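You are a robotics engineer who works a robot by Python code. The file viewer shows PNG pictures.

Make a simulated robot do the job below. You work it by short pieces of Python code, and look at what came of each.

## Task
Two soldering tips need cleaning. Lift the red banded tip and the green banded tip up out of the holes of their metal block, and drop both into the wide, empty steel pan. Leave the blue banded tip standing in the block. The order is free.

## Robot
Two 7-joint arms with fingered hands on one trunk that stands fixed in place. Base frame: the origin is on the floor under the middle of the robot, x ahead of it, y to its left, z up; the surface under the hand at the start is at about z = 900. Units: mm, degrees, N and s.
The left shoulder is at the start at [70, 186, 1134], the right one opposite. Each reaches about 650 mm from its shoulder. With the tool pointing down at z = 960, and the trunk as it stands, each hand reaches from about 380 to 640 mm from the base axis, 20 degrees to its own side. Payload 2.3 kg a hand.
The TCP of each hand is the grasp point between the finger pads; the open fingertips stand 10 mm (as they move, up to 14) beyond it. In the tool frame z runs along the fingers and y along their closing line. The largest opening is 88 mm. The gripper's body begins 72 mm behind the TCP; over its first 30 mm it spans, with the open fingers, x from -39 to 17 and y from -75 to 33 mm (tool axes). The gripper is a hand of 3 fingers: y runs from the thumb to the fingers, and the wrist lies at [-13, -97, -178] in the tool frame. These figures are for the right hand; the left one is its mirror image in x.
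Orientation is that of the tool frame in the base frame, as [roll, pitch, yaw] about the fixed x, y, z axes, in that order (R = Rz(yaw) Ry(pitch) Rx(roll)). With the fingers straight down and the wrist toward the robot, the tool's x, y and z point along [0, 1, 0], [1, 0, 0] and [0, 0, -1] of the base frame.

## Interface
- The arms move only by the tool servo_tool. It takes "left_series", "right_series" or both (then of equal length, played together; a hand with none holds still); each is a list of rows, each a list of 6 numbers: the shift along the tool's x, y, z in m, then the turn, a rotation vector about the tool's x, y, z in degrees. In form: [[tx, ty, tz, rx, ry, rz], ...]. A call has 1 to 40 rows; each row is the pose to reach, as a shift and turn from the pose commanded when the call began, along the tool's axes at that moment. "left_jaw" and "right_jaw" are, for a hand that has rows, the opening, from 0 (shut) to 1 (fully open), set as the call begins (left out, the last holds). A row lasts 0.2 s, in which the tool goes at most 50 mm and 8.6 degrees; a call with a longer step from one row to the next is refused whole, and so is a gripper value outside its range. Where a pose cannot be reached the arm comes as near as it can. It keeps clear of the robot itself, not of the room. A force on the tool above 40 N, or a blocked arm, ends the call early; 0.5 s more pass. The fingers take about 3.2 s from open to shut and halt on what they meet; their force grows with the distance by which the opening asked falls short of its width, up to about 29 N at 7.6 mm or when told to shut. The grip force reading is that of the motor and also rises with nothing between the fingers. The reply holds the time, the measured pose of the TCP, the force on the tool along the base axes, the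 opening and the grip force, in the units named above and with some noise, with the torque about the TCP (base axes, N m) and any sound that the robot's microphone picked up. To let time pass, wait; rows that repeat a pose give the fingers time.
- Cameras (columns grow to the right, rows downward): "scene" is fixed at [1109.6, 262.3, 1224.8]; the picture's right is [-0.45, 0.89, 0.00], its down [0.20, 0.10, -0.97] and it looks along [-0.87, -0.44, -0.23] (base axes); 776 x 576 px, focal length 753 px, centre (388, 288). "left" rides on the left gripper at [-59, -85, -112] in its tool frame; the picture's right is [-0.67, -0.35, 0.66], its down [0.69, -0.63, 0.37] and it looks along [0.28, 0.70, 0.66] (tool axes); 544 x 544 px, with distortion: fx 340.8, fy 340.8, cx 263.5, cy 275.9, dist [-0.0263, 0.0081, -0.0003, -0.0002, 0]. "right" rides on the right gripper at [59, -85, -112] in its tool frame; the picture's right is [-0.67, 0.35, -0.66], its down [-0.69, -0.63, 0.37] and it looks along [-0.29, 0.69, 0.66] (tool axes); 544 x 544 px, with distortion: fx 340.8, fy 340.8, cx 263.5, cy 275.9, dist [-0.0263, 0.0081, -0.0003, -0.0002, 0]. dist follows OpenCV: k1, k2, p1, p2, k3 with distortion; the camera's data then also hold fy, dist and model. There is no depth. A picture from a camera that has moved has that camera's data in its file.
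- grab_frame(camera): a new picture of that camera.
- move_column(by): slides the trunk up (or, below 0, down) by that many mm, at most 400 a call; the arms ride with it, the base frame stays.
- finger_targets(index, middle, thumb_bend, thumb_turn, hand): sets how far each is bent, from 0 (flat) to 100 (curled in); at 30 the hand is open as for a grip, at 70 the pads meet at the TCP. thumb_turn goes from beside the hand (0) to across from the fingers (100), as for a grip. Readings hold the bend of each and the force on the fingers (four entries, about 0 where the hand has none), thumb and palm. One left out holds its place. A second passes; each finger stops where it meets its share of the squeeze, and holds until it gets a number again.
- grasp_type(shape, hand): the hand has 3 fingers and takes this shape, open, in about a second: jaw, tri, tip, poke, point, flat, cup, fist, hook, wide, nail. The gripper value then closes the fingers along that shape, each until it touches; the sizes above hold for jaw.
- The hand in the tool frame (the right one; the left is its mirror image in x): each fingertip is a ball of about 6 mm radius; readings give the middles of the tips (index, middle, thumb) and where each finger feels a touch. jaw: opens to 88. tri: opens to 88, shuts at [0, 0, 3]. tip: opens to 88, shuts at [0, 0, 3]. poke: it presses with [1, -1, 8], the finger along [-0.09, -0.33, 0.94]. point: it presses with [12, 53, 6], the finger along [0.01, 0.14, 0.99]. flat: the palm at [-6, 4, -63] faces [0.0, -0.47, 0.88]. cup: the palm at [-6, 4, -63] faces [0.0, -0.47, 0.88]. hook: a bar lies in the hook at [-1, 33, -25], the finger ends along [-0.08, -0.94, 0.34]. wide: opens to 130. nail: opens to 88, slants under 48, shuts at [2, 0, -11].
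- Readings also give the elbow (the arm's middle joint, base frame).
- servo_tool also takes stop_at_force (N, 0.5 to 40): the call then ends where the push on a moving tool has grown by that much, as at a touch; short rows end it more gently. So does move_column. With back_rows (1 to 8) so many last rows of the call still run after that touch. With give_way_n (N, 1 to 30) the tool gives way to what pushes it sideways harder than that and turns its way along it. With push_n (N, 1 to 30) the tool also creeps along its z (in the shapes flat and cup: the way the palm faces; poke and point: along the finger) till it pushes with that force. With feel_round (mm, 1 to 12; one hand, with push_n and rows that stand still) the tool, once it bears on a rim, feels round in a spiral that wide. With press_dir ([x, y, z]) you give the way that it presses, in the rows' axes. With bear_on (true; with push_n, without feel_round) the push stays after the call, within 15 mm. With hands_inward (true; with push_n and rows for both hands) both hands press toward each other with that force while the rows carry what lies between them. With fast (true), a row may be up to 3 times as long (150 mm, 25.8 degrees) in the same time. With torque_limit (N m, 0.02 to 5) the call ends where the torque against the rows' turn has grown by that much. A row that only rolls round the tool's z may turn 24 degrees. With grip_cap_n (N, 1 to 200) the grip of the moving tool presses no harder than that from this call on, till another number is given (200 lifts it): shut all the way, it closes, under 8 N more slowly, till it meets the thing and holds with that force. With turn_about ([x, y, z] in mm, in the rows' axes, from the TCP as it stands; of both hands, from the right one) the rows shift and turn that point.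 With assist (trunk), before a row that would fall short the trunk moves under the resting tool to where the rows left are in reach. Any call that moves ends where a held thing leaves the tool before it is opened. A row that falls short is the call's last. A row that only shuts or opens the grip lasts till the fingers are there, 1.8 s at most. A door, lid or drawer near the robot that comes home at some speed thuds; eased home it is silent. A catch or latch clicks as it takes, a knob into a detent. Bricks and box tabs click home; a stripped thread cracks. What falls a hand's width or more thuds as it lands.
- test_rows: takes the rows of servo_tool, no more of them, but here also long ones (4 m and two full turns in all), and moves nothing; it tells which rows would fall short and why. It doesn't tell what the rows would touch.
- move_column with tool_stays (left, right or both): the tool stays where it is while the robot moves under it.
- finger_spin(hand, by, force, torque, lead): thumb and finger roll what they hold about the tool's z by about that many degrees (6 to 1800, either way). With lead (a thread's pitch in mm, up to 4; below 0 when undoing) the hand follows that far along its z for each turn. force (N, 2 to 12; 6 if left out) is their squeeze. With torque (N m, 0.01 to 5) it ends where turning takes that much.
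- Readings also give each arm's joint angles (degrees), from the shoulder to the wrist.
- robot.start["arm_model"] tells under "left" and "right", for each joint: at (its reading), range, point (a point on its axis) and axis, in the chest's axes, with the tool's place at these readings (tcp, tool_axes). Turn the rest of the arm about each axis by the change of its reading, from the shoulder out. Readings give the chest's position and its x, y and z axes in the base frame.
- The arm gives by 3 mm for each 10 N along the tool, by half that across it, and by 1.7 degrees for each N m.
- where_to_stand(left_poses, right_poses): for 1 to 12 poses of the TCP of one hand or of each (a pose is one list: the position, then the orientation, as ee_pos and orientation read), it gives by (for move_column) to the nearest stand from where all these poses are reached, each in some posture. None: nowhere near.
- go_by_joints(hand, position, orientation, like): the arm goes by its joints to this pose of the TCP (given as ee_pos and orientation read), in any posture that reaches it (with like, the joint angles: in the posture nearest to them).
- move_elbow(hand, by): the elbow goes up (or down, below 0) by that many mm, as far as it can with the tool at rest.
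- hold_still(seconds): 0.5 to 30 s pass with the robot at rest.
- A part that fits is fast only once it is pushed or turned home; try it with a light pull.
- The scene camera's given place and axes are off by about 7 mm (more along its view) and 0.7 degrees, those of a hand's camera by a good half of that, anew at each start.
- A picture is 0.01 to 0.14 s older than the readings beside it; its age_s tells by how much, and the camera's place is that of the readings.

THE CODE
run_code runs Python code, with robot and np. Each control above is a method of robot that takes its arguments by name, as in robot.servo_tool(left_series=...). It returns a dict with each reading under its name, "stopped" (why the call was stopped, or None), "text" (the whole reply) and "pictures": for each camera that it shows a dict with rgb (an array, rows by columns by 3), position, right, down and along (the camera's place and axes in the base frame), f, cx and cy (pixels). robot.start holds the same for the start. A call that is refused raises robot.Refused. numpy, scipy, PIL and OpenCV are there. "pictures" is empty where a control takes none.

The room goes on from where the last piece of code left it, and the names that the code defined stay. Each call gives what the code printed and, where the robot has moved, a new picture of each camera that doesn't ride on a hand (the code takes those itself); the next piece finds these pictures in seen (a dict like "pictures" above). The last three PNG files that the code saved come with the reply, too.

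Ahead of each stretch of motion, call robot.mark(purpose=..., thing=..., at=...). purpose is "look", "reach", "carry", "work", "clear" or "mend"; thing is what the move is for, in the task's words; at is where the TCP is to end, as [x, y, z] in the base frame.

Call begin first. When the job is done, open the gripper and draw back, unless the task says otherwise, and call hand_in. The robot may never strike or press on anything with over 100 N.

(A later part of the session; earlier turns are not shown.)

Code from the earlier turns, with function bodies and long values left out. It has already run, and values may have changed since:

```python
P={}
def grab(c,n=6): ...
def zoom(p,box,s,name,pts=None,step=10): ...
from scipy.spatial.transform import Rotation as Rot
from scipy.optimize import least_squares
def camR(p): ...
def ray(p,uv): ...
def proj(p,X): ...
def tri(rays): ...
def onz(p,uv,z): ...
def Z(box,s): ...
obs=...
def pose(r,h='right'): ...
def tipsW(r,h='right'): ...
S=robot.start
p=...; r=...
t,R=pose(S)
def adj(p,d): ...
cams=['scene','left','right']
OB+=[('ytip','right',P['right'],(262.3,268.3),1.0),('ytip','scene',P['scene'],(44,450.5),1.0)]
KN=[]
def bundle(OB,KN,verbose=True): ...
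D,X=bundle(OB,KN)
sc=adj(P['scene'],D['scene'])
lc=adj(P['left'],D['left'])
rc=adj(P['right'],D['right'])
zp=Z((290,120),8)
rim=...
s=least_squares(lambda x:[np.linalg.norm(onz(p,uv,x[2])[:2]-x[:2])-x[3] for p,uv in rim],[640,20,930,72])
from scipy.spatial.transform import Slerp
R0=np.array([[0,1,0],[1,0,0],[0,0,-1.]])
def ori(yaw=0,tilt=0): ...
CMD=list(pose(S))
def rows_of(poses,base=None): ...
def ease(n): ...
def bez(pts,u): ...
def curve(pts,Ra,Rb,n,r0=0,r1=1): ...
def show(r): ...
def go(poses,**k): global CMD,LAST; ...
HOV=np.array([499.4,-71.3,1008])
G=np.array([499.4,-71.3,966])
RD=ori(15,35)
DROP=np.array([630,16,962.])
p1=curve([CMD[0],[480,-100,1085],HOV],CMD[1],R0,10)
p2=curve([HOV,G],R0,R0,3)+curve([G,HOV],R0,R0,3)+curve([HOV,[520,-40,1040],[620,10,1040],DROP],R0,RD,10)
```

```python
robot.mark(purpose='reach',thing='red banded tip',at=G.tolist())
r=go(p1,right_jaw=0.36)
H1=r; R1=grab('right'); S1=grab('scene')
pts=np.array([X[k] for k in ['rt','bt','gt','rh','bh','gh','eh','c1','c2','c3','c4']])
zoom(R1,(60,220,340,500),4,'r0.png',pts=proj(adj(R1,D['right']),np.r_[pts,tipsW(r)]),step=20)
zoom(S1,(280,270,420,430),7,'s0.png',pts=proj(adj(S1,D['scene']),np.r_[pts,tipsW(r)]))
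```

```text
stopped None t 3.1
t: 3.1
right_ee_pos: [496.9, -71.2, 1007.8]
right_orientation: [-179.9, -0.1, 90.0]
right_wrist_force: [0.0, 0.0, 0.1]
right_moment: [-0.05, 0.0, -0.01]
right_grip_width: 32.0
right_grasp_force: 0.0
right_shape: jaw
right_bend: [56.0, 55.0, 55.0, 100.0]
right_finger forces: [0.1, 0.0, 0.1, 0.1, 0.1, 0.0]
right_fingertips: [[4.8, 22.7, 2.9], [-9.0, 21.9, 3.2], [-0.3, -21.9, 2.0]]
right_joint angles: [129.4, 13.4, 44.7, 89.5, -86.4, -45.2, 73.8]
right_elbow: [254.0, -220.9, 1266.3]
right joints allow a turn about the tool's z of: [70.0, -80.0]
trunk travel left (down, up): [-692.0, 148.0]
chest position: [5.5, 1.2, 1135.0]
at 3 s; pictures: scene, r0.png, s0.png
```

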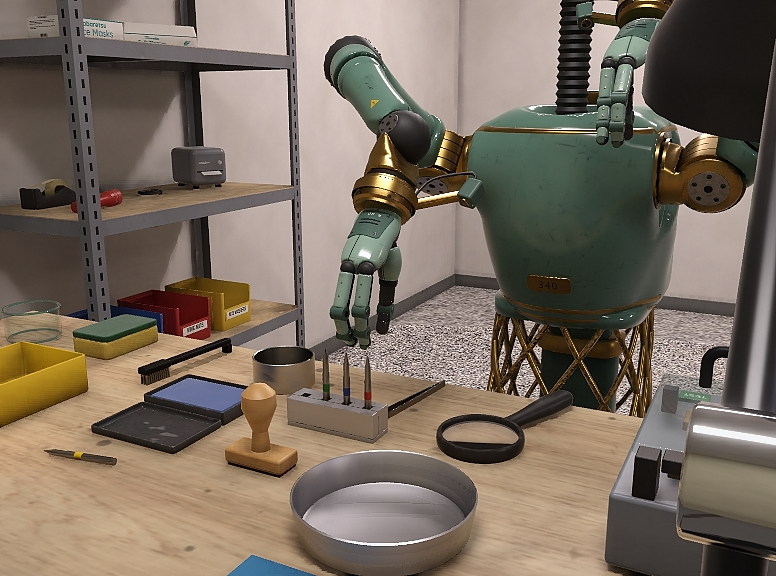

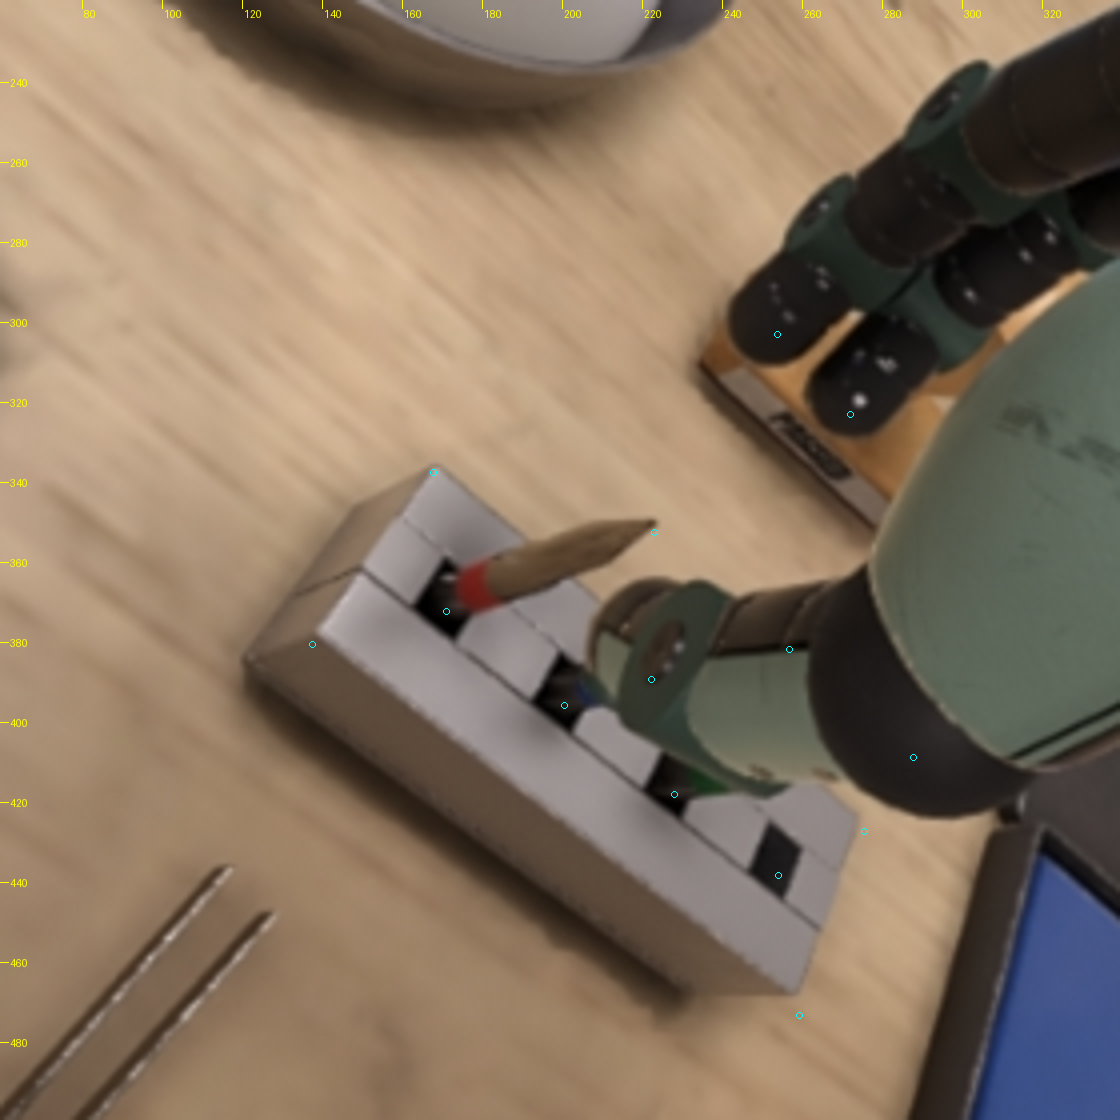

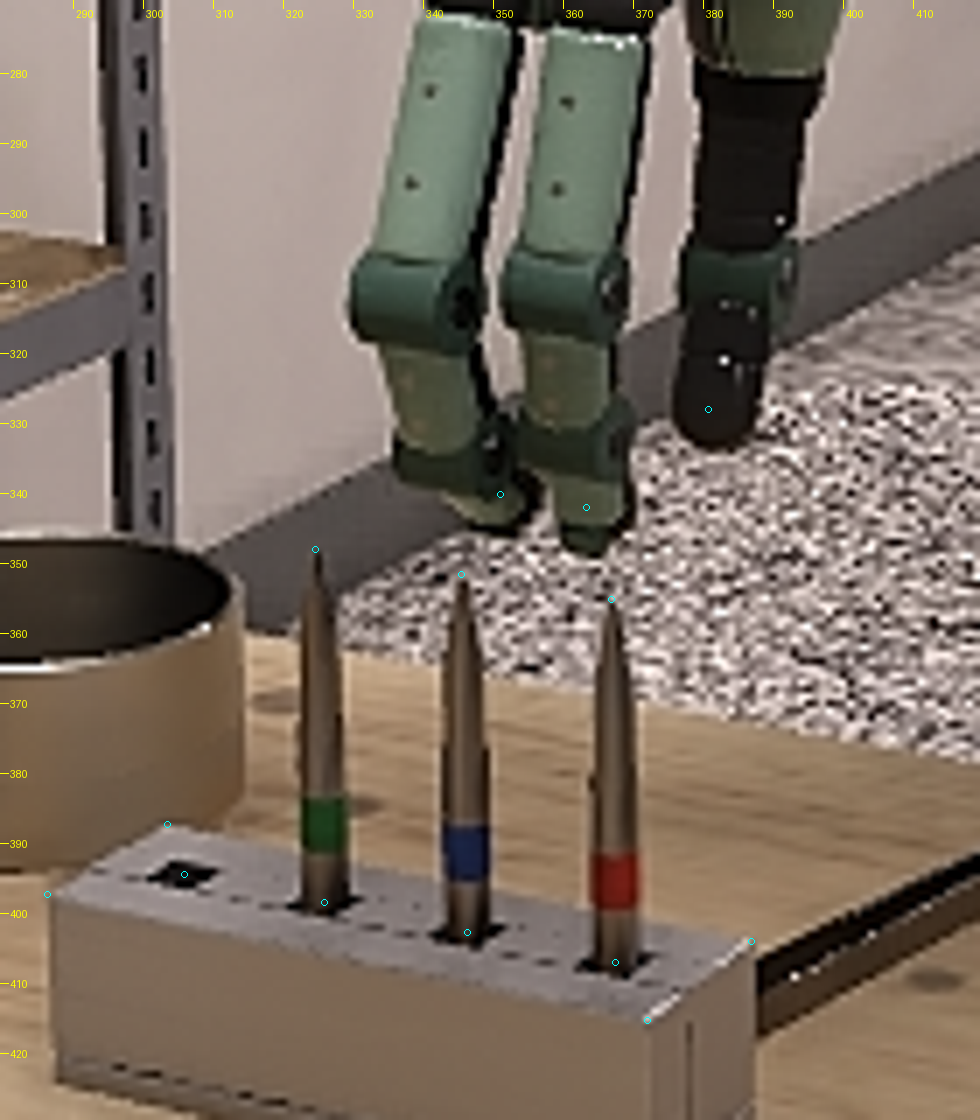

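```python
t,R=pose(H1); print((R1['position']-t)@R, R1['position']); print(np.round(R.T@camR(R1),4).tolist())
print(H1['left_ee_pos'])
z1=Z((60,220),4); z2=Z((280,270),7)
OB1=OB+[(k,'right',R1,z1(*a),0.5) for k,a in dict(rt=(657,522),rh=(452,598),eh=(776,859),c1=(436,463),c2=(319,632),c3=(797,993),c4=(859,819),c2b=(243,659)).items()]
MOUNT=np.array([59,-85,-112.])
def tips_cam(r,p):
    t,R=pose(r); return (np.array(r['right_fingertips'])-MOUNT)@R.T+p['position']
KN1=[]
for W,uv in zip(tips_cam(S,P['right']),[Z((225,70),8)(*a) for a in [(319,915),(229,926),(688,848)]]): KN1.append((W,'scene',P['scene'],uv,1.0))
for W,uv in zip(tips_cam(S,P['right']),[Z((250,230),12)(*a) for a in [(277,415),(476,630)]]): KN1.append((W,'right',P['right'],uv,1.0))
KN1+=KN[3:6]+KN[8:]
for W,a in zip(tips_cam(H1,R1),[(776,318),(853,389)]): KN1.append((W,'right',R1,z1(*a),1.0))
for W,a in zip(tips_cam(H1,R1),[(593,507),(500,494),(715,407)]): KN1.append((W,'scene',S1,z2(*a),0.7))
D,X=bundle(OB1,KN1)
```

```text
[  58.79  -84.09 -111.05] [ 413.   -12.6 1119.1]
[[-0.6711, -0.685, -0.2835], [0.3498, -0.6297, 0.6936], [-0.6536, 0.3663, 0.6623]]
[309.3, 112.6, 1188.9]
rms 0.6654937514381519 {'scene': array([-2.61,  2.22,  3.41, -0.59,  0.  ,  0.05]), 'left': array([-0.61,  0.65,  6.46, -0.3 , -0.11,  0.05]), 'right': array([ 2.12, -0.61, -1.23, -0.34,  0.48,  0.36])}
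bb [499.18 -98.02 941.26] [0.57 0.42 0.54]
bh [500.04 -98.11 929.64] [0.57 0.43 0.45]
bt [500.06 -98.11 983.57] [0.55 0.4  0.49]
c1 [515.88 -60.31 929.64] [0.47 0.35 0.44]
c2 [484.56 -60.38 929.71] [0.45 0.34 0.45]
c2b [485.01 -60.2  900.54] [0.49 0.38 0.59]
c3 [ 484.3  -159.44  929.55] [0.54 0.46 0.45]
c4 [ 515.2  -159.82  929.63] [0.55 0.47 0.45]
eh [ 499.88 -146.23  929.62] [0.53 0.45 0.45]
gb [ 498.98 -122.22  941.3 ] [0.58 0.44 0.55]
gh [ 499.79 -122.19  929.68] [0.58 0.45 0.46]
gt [ 499.89 -122.17  983.62] [0.56 0.41 0.5 ]
rb [499.2  -74.29 941.29] [0.57 0.42 0.54]
rh [500.26 -74.03 929.67] [0.46 0.36 0.45]
rt [499.88 -74.06 983.73] [0.44 0.32 0.45]
ytip [ 674.18 -327.28  903.49] [1.4  1.53 1.27]
[ 1.42 -0.18  1.03 -1.18  0.37 -0.71 -1.42 -0.71 -0.89 -0.4  -0.51  0.17
 -0.41 -0.12 -1.31 -0.79  0.53  0.51 -0.89 -0.86  0.85 -0.62 -0.65  1.02
 -1.13  0.18  0.13  0.05 -1.45  0.43]
at 3 s; pictures: none, as the robot has not moved
```

```python
G=HOV+np.array([1.0,-0.45,-43])
robot.mark(purpose='reach',thing='red banded tip',at=G.tolist())
r=go(curve([HOV,G+[0,0,25],G],R0,R0,5),right_jaw=0.25)
H2=r; R2=grab('right'); S2=grab('scene')
pts=np.array([X[k] for k in ['rt','bt','gt','rh','bh','gh','eh','c1','c2','c3','c4']])
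print(R2['position']-R0@MOUNT)
zoom(R2,(100,260,320,480),5,'r0.png',pts=proj(adj(R2,D['right']),np.r_[pts,tips_cam(r,R2)]),step=20)
zoom(S2,(290,310,420,440),8,'s0.png',pts=proj(adj(S2,D['scene']),np.r_[pts,tips_cam(r,R2)]))
```

```text
stopped None t 4.4
t: 4.4
right_ee_pos: [498.3, -71.4, 964.4]
right_orientation: [-179.8, -0.1, 90.0]
right_wrist_force: [0.3, -0.1, -0.3]
right_moment: [0.02, 0.04, 0.03]
right_grip_width: 20.0
right_grasp_force: 0.0
right_shape: jaw
right_bend: [60.0, 60.0, 61.0, 100.0]
right_finger forces: [0.0, 0.0, 0.0, 0.0, 0.0, 0.1]
right_fingertips: [[5.7, 16.8, 4.0], [-9.2, 16.6, 3.4], [0.0, -16.6, 2.9]]
right_joint angles: [125.1, 11.1, 40.0, 90.8, -94.1, -39.6, 82.7]
right_elbow: [267.9, -215.5, 1251.8]
right joints allow a turn about the tool's z of: [70.0, -90.0]
trunk travel left (down, up): [-692.0, 148.0]
chest position: [5.7, 1.3, 1135.0]
[498.7 -71.9 966.2]
at 4 s; pictures: scene, r0.png, s0.png
```

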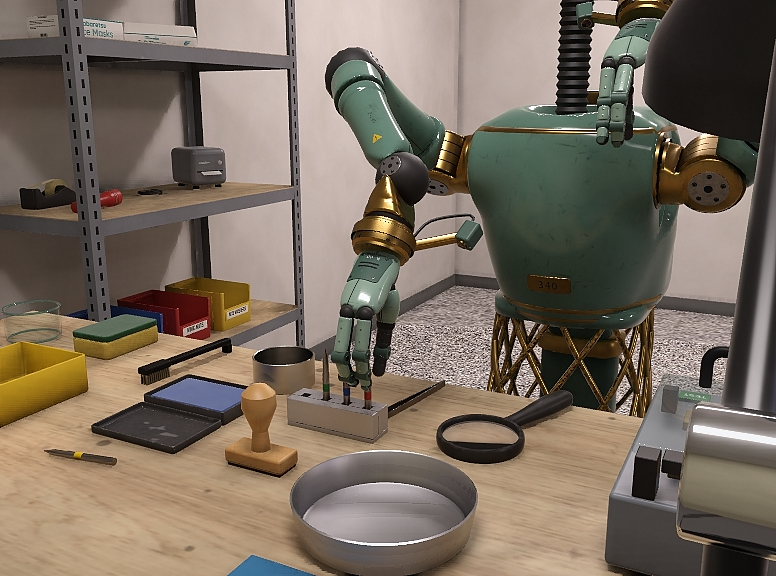

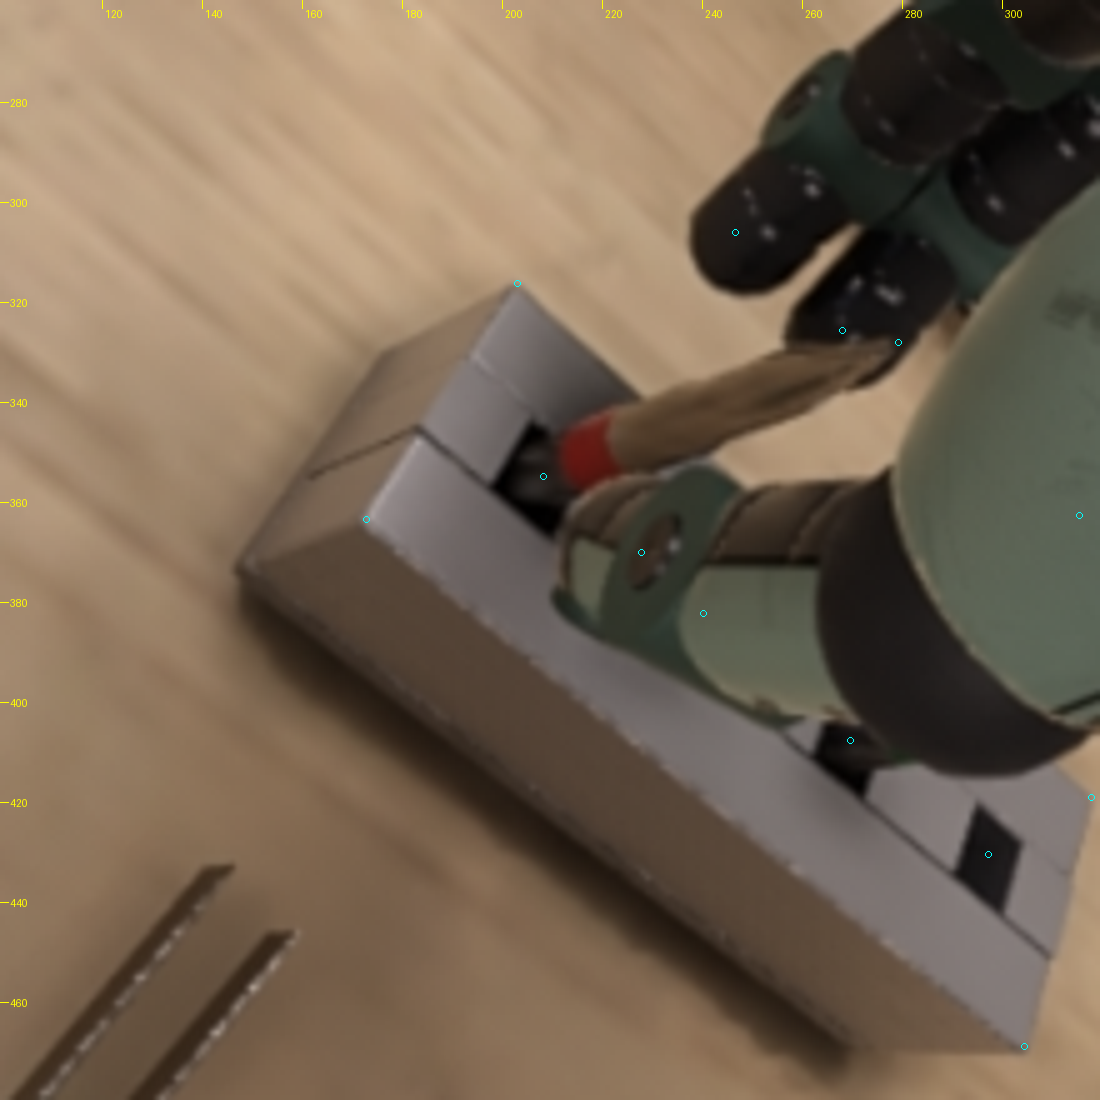

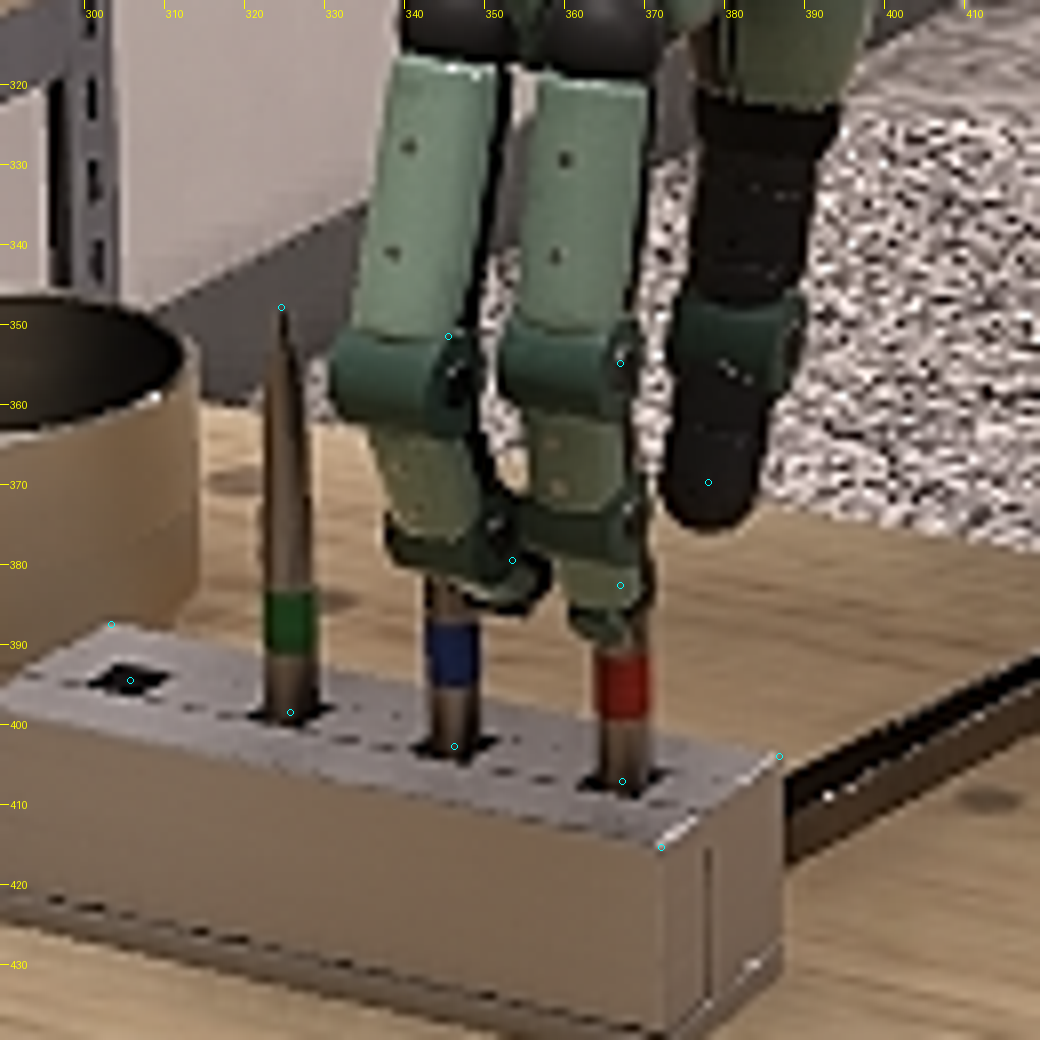

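```python
r=go([tuple(CMD)],right_jaw=0.0,grip_cap_n=10)
R3=grab('right'); S3=grab('scene')
zoom(R3,(100,260,320,480),5,'r0.png',pts=proj(adj(R3,D['right']),np.r_[pts,tips_cam(r,R3)]),step=20)
zoom(S3,(290,310,420,440),8,'s0.png',pts=proj(adj(S3,D['scene']),np.r_[pts,tips_cam(r,R3)]))
```

```text
stopped None t 5.7
t: 5.7
right_ee_pos: [499.4, -72.5, 966.7]
right_orientation: [-179.8, -0.1, 90.0]
right_wrist_force: [0.1, -0.6, 0.3]
right_mean force: [-0.03, -0.05, 0.05]
right_moment: [0.01, -0.02, -0.01]
right_grip_width: 0.0
right_grasp_force: 6.8
right_shape: jaw
right_bend: [71.0, 70.0, 70.0, 100.0]
right_finger forces: [0.0, 3.0, 0.1, 0.0, 0.0, 0.1]
right_fingertips: [[4.6, 1.3, 3.0], [-9.9, 5.9, 2.8], [1.0, -4.3, 2.3]]
right_touch: [-, [-6.1, 4.2, 3.0], -]
right_joint angles: [124.9, 11.0, 40.0, 90.5, -93.9, -39.6, 82.4]
right_elbow: [266.0, -216.2, 1250.7]
right joints allow a turn about the tool's z of: [70.0, -90.0]
trunk travel left (down, up): [-692.0, 148.0]
chest position: [5.5, 1.3, 1135.0]
at 6 s; pictures: scene, r0.png, s0.png
```

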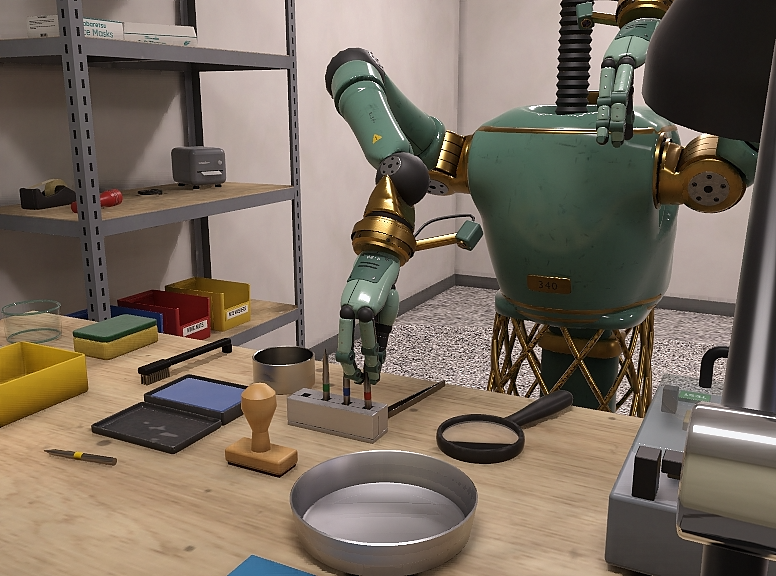

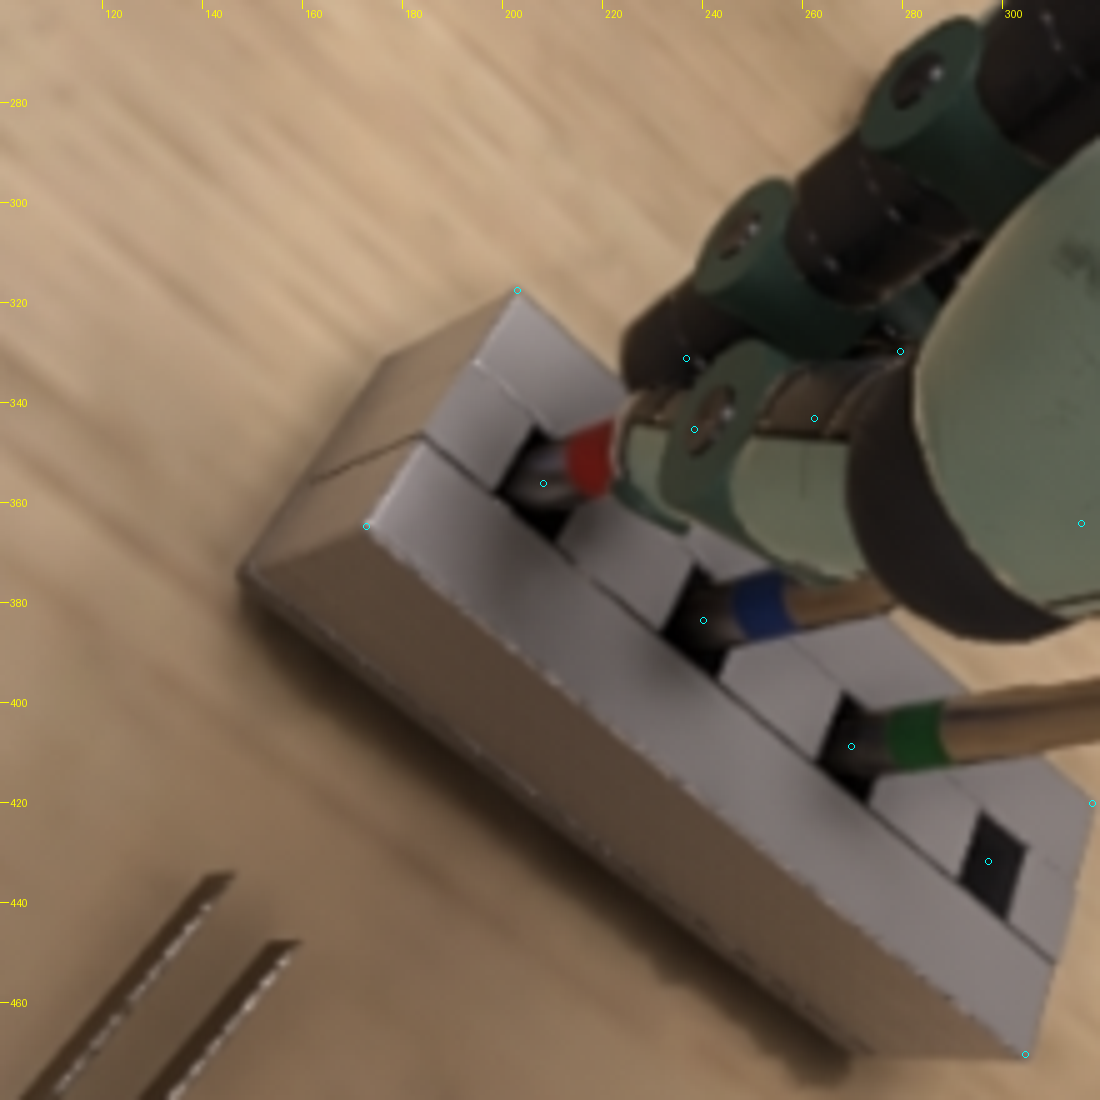

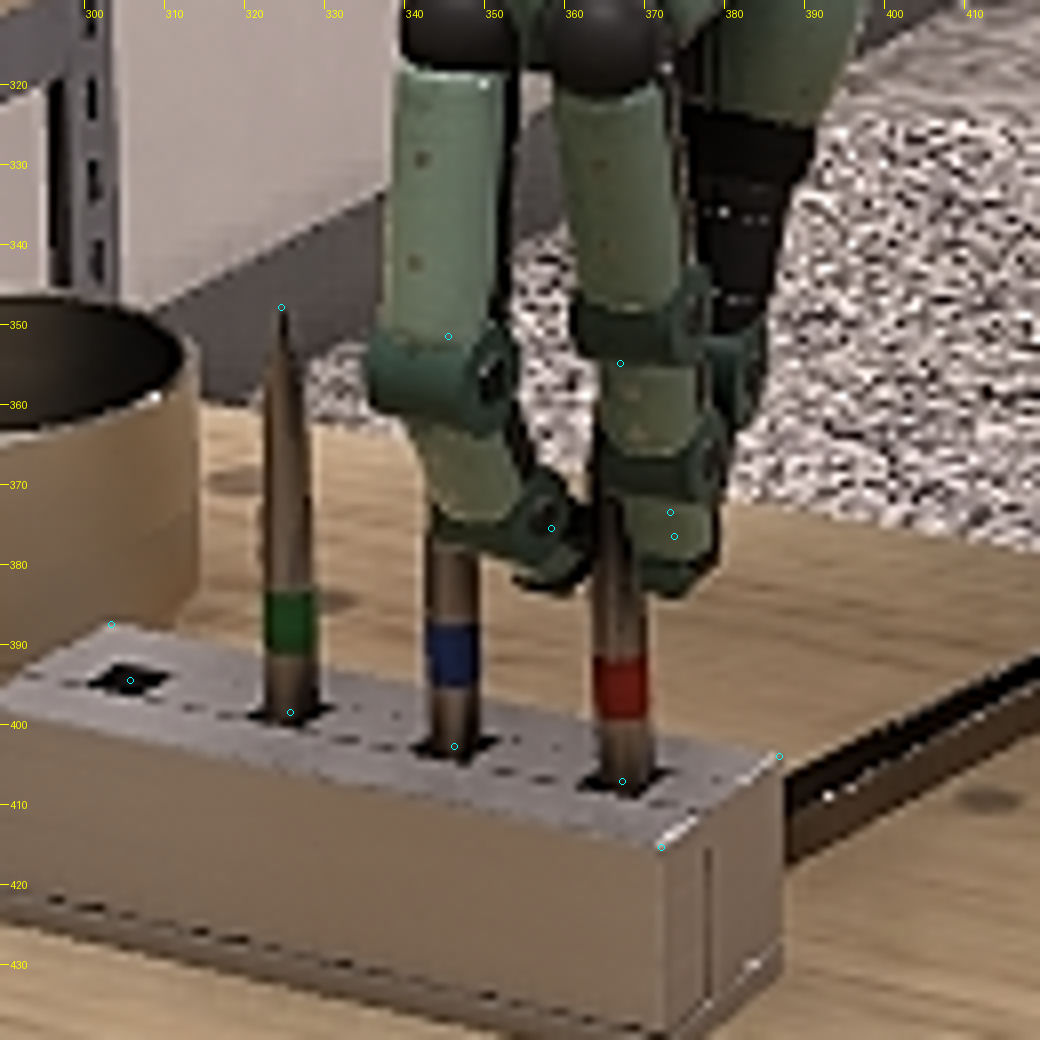

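```python
r=robot.hold_still(seconds=0.5); show(r)
R3=grab('right'); S3=grab('scene'); L3=grab('left')
zoom(R3,(180,280,320,420),7,'r0.png',step=20)
zoom(S3,(330,340,400,420),12,'s0.png')
zoom(L3,(410,90,520,200),9,'l0.png')
```

```text
stopped None t 6.2
t: 6.2
right_ee_pos: [499.1, -72.7, 966.8]
right_orientation: [-179.8, -0.1, 90.0]
right_wrist_force: [-0.8, -1.2, -0.4]
right_mean force: [-0.08, 0.0, 0.0]
right_moment: [0.03, 0.0, 0.03]
right_grip_width: 0.0
right_grasp_force: 4.4
right_shape: jaw
right_bend: [71.0, 70.0, 71.0, 100.0]
right_finger forces: [0.3, 1.3, 0.0, 0.0, 0.0, 0.0]
right_fingertips: [[5.7, 0.4, 2.8], [-9.5, 4.9, 2.9], [-1.2, -3.3, 1.3]]
right_touch: [-, [-4.2, 4.8, 3.5], -]
right_joint angles: [125.0, 11.0, 40.0, 90.6, -94.0, -39.6, 82.5]
right_elbow: [266.0, -215.7, 1249.6]
trunk travel left (down, up): [-692.0, 148.0]
chest position: [5.5, 1.2, 1135.0]
at 6 s; pictures: scene, r0.png, s0.png, l0.png
```

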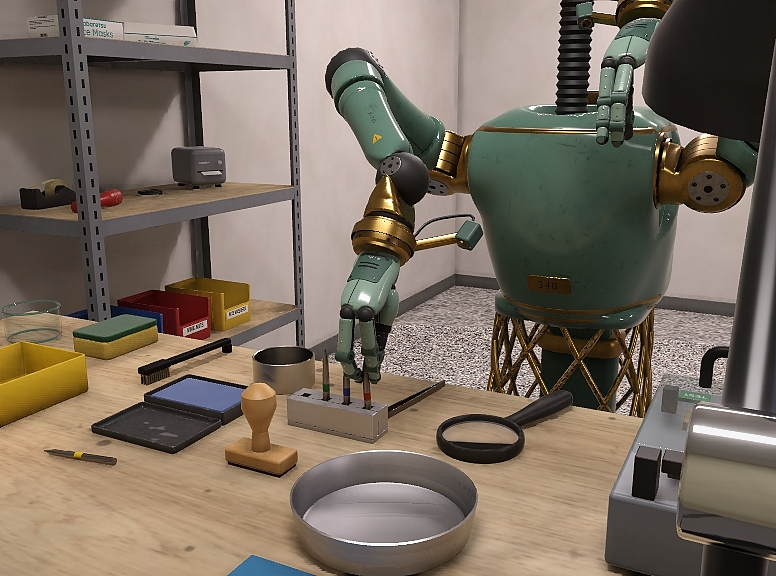

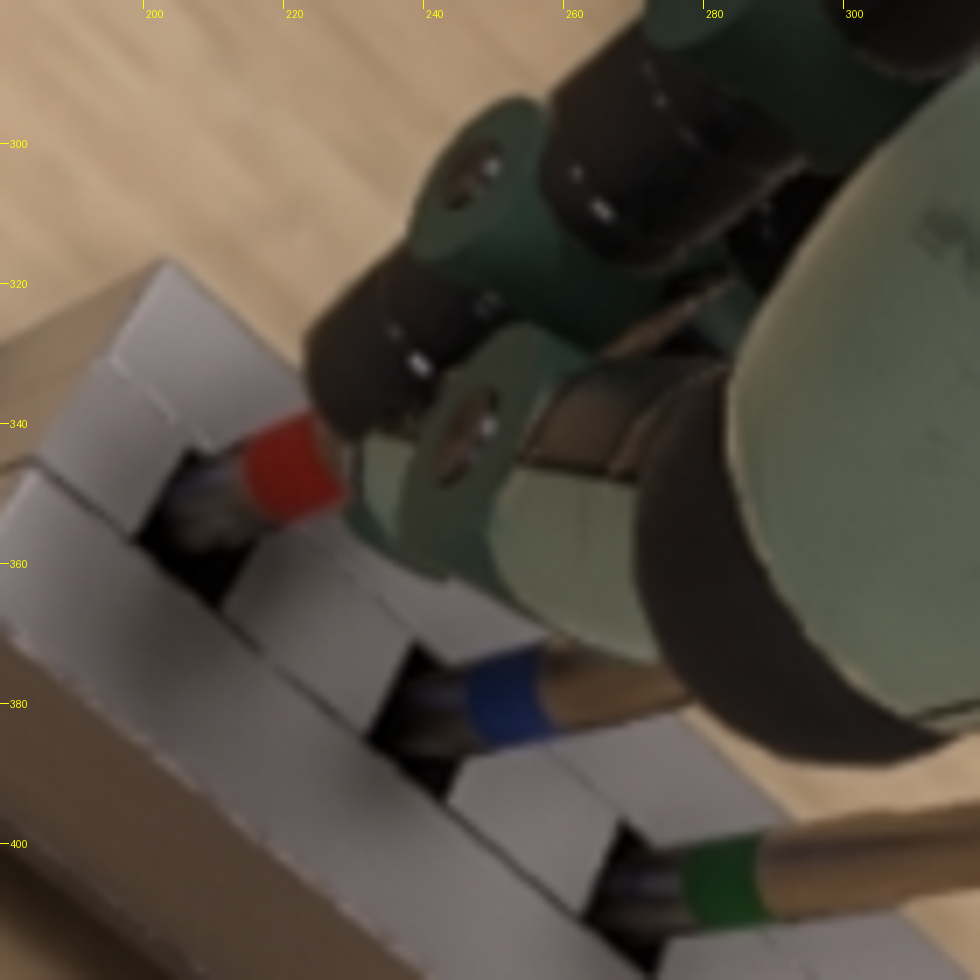

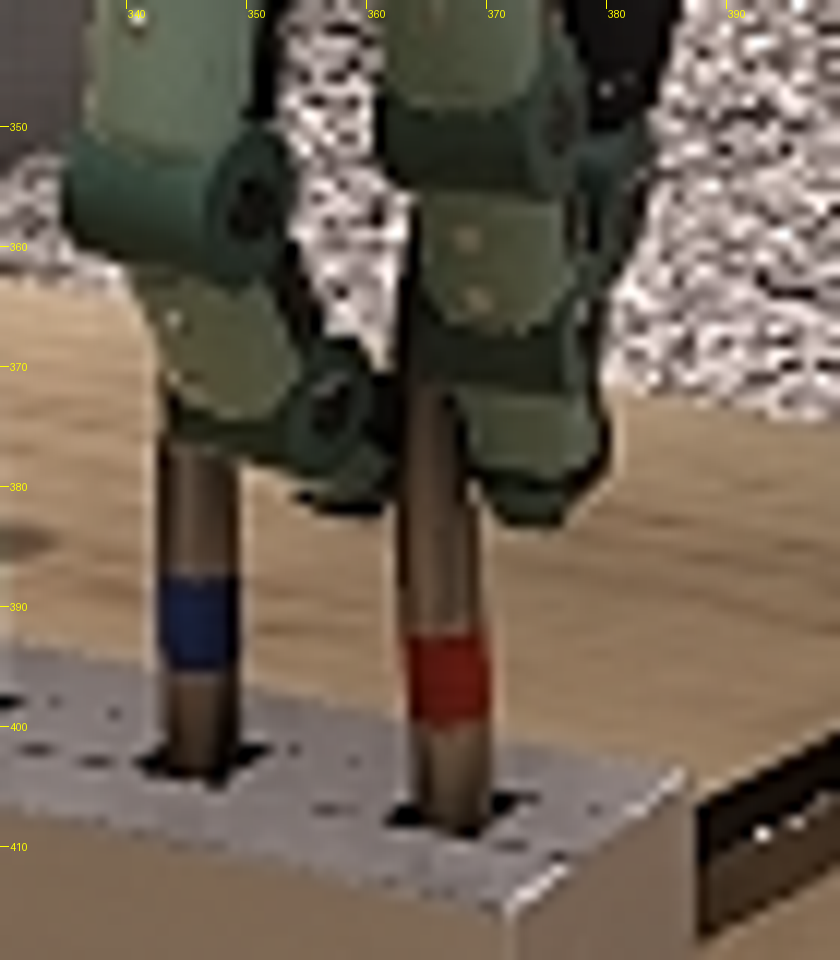

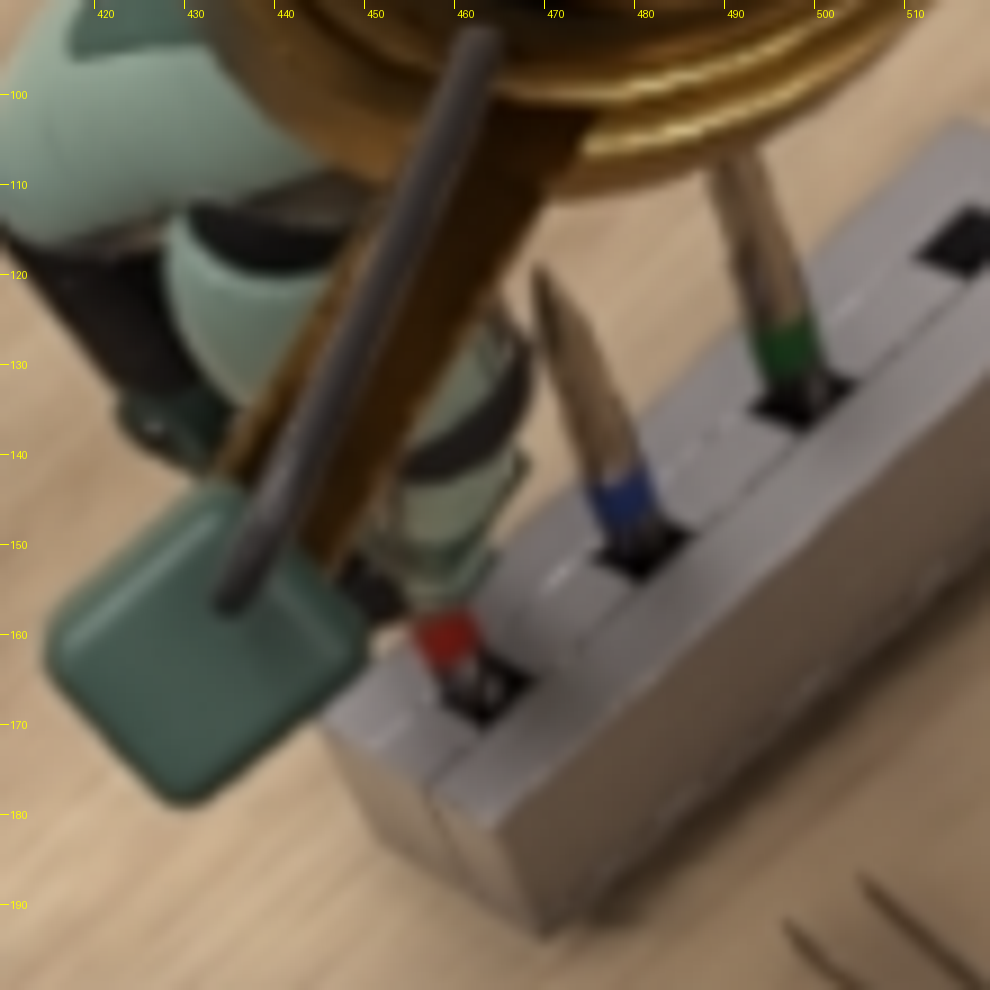

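```python
UP=G+np.array([0.5,-3.5,38])
robot.mark(purpose='mend',thing='red banded tip',at=UP.tolist())
r=go([(G,R0)]*2+curve([G,G+[0,0,20],UP],R0,R0,4),right_jaw=0.4)
r=robot.grasp_type(shape='tip',hand='right'); show(r)
R4=grab('right'); S4=grab('scene')
print(R4['position']-R0@MOUNT)
zoom(R4,(100,220,360,480),4,'r0.png',pts=proj(adj(R4,D['right']),np.r_[pts,tips_cam(r,R4)]),step=20)
zoom(S4,(280,270,420,430),7,'s0.png',pts=proj(adj(S4,D['scene']),np.r_[pts,tips_cam(r,R4)]))
```

```text
stopped None t 8.8
t: 8.8
right_ee_pos: [499.6, -74.5, 1003.4]
right_orientation: [-179.8, -0.1, 90.0]
right_wrist_force: [0.1, 0.1, 0.0]
right_moment: [-0.03, 0.0, 0.04]
right_grip_width: 35.1
right_grasp_force: 0.0
right_shape: jaw
right_bend: [54.0, 55.0, 54.0, 100.0]
right_finger forces: [4.3, 4.8, 0.0, 0.1, 0.0, 0.0]
right_fingertips: [[5.2, 22.7, 4.1], [-8.9, 23.3, 3.0], [-0.1, -24.1, 3.4]]
right_touch: [[0.5, 25.5, 3.8], [-5.5, 25.9, 2.1], -]
right_joint angles: [128.9, 13.8, 44.0, 89.3, -86.8, -44.4, 73.5]
right_elbow: [254.8, -226.0, 1263.6]
right joints allow a turn about the tool's z of: [70.0, -80.0]
trunk travel left (down, up): [-692.0, 148.0]
chest position: [5.6, 1.1, 1135.0]
stopped None t 9.7
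t: 9.7
right_ee_pos: [499.5, -74.4, 1003.3]
right_orientation: [-179.8, -0.1, 90.0]
right_wrist_force: [-0.1, -0.2, 0.4]
right_moment: [0.02, -0.03, 0.0]
right_grip_width: 82.6
right_grasp_force: 0.0
right_shape: tip
right_bend: [31.0, 91.0, 33.0, 98.0]
right_finger forces: [0.0, 0.0, 0.0, 0.1, 0.0, 0.0]
right_fingertips: [[-0.4, 49.5, 1.9], [-8.0, -3.3, -35.8], [-0.2, -49.3, 1.8]]
right_joint angles: [128.9, 13.8, 44.0, 89.4, -86.8, -44.4, 73.6]
right_elbow: [254.8, -226.0, 1263.6]
trunk travel left (down, up): [-692.0, 148.0]
chest position: [5.5, 1.2, 1135.0]
[ 499.4  -75.  1003.4]
at 10 s; pictures: scene, r0.png, s0.png
```

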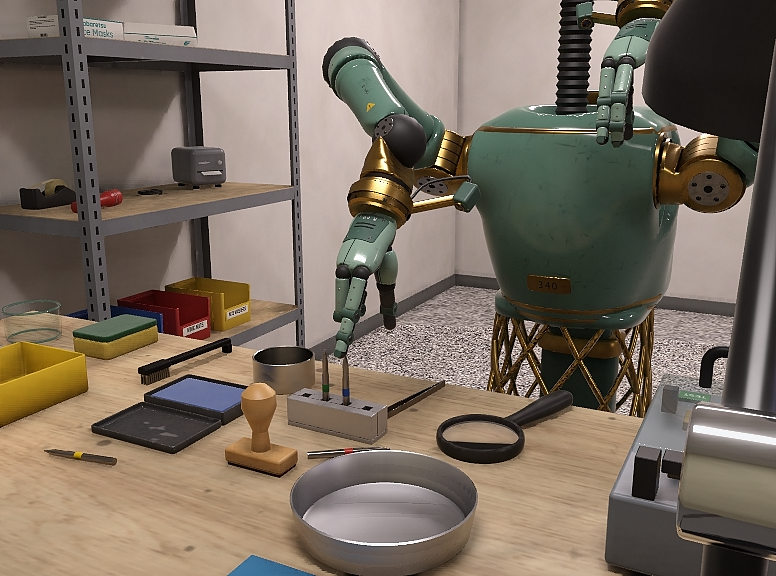

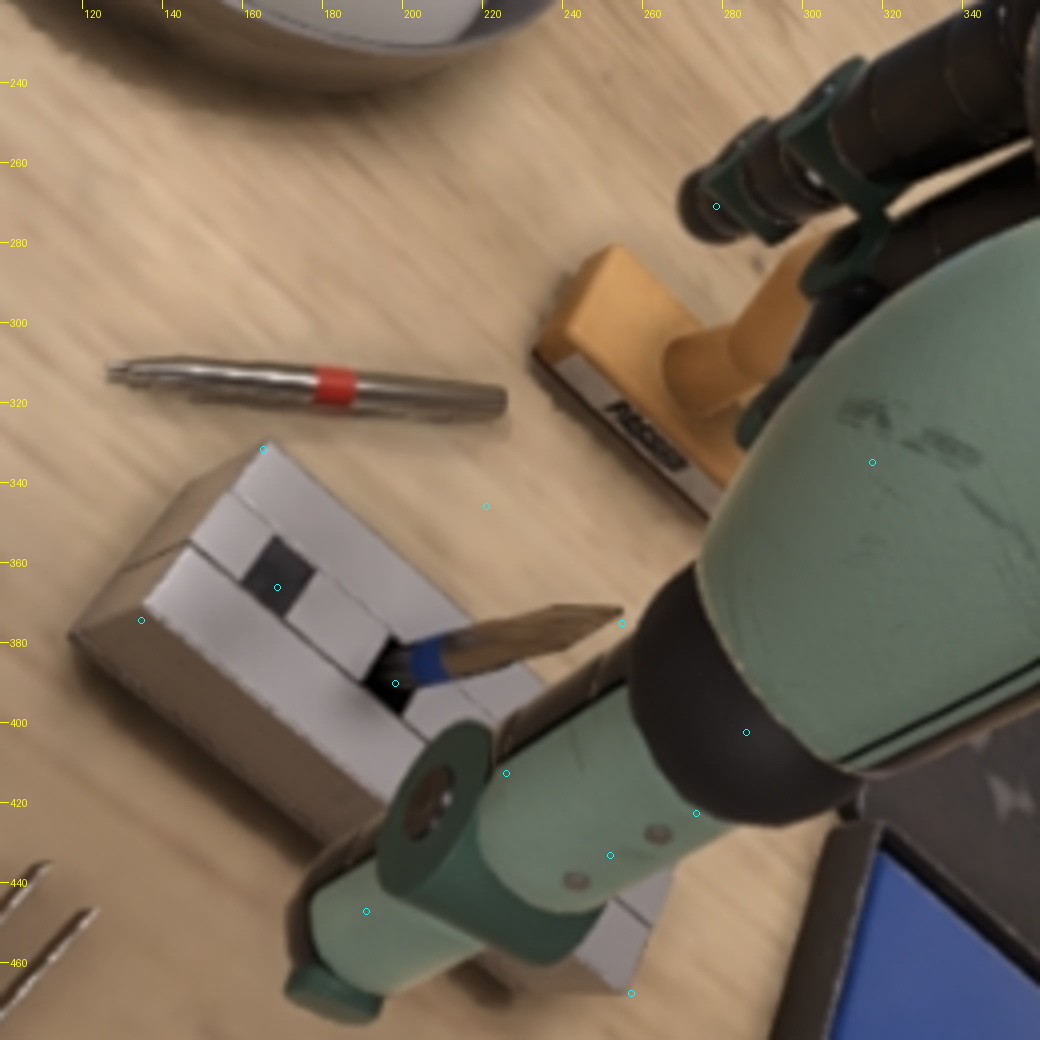

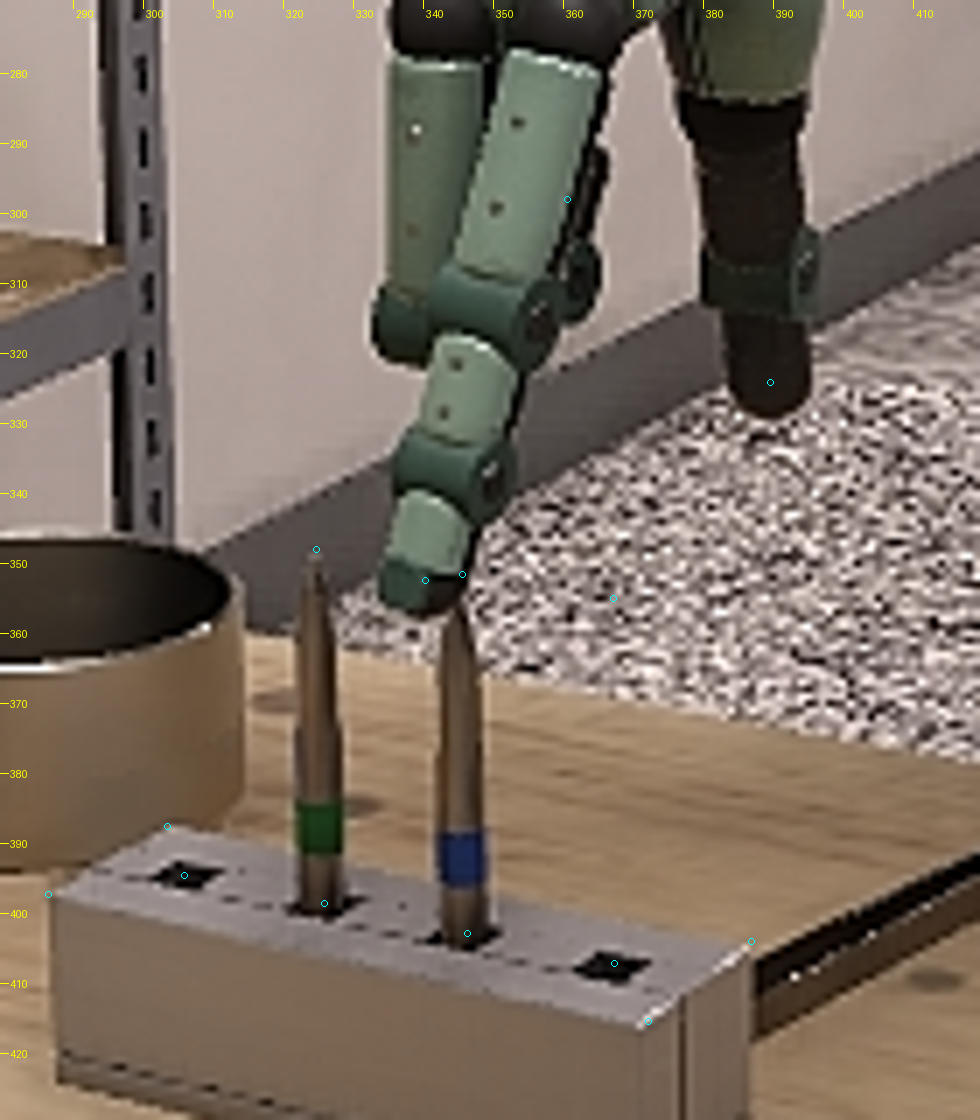

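```python
R5=grab('right'); S5=grab('scene'); L5=grab('left')
zoom(R5,(90,240,270,400),6,'r0.png',step=20)
zoom(S5,(280,400,400,480),9,'s0.png')
zoom(L5,(370,95,544,235),6,'l0.png')
```

```text
at 10 s; pictures: r0.png, s0.png, l0.png
```

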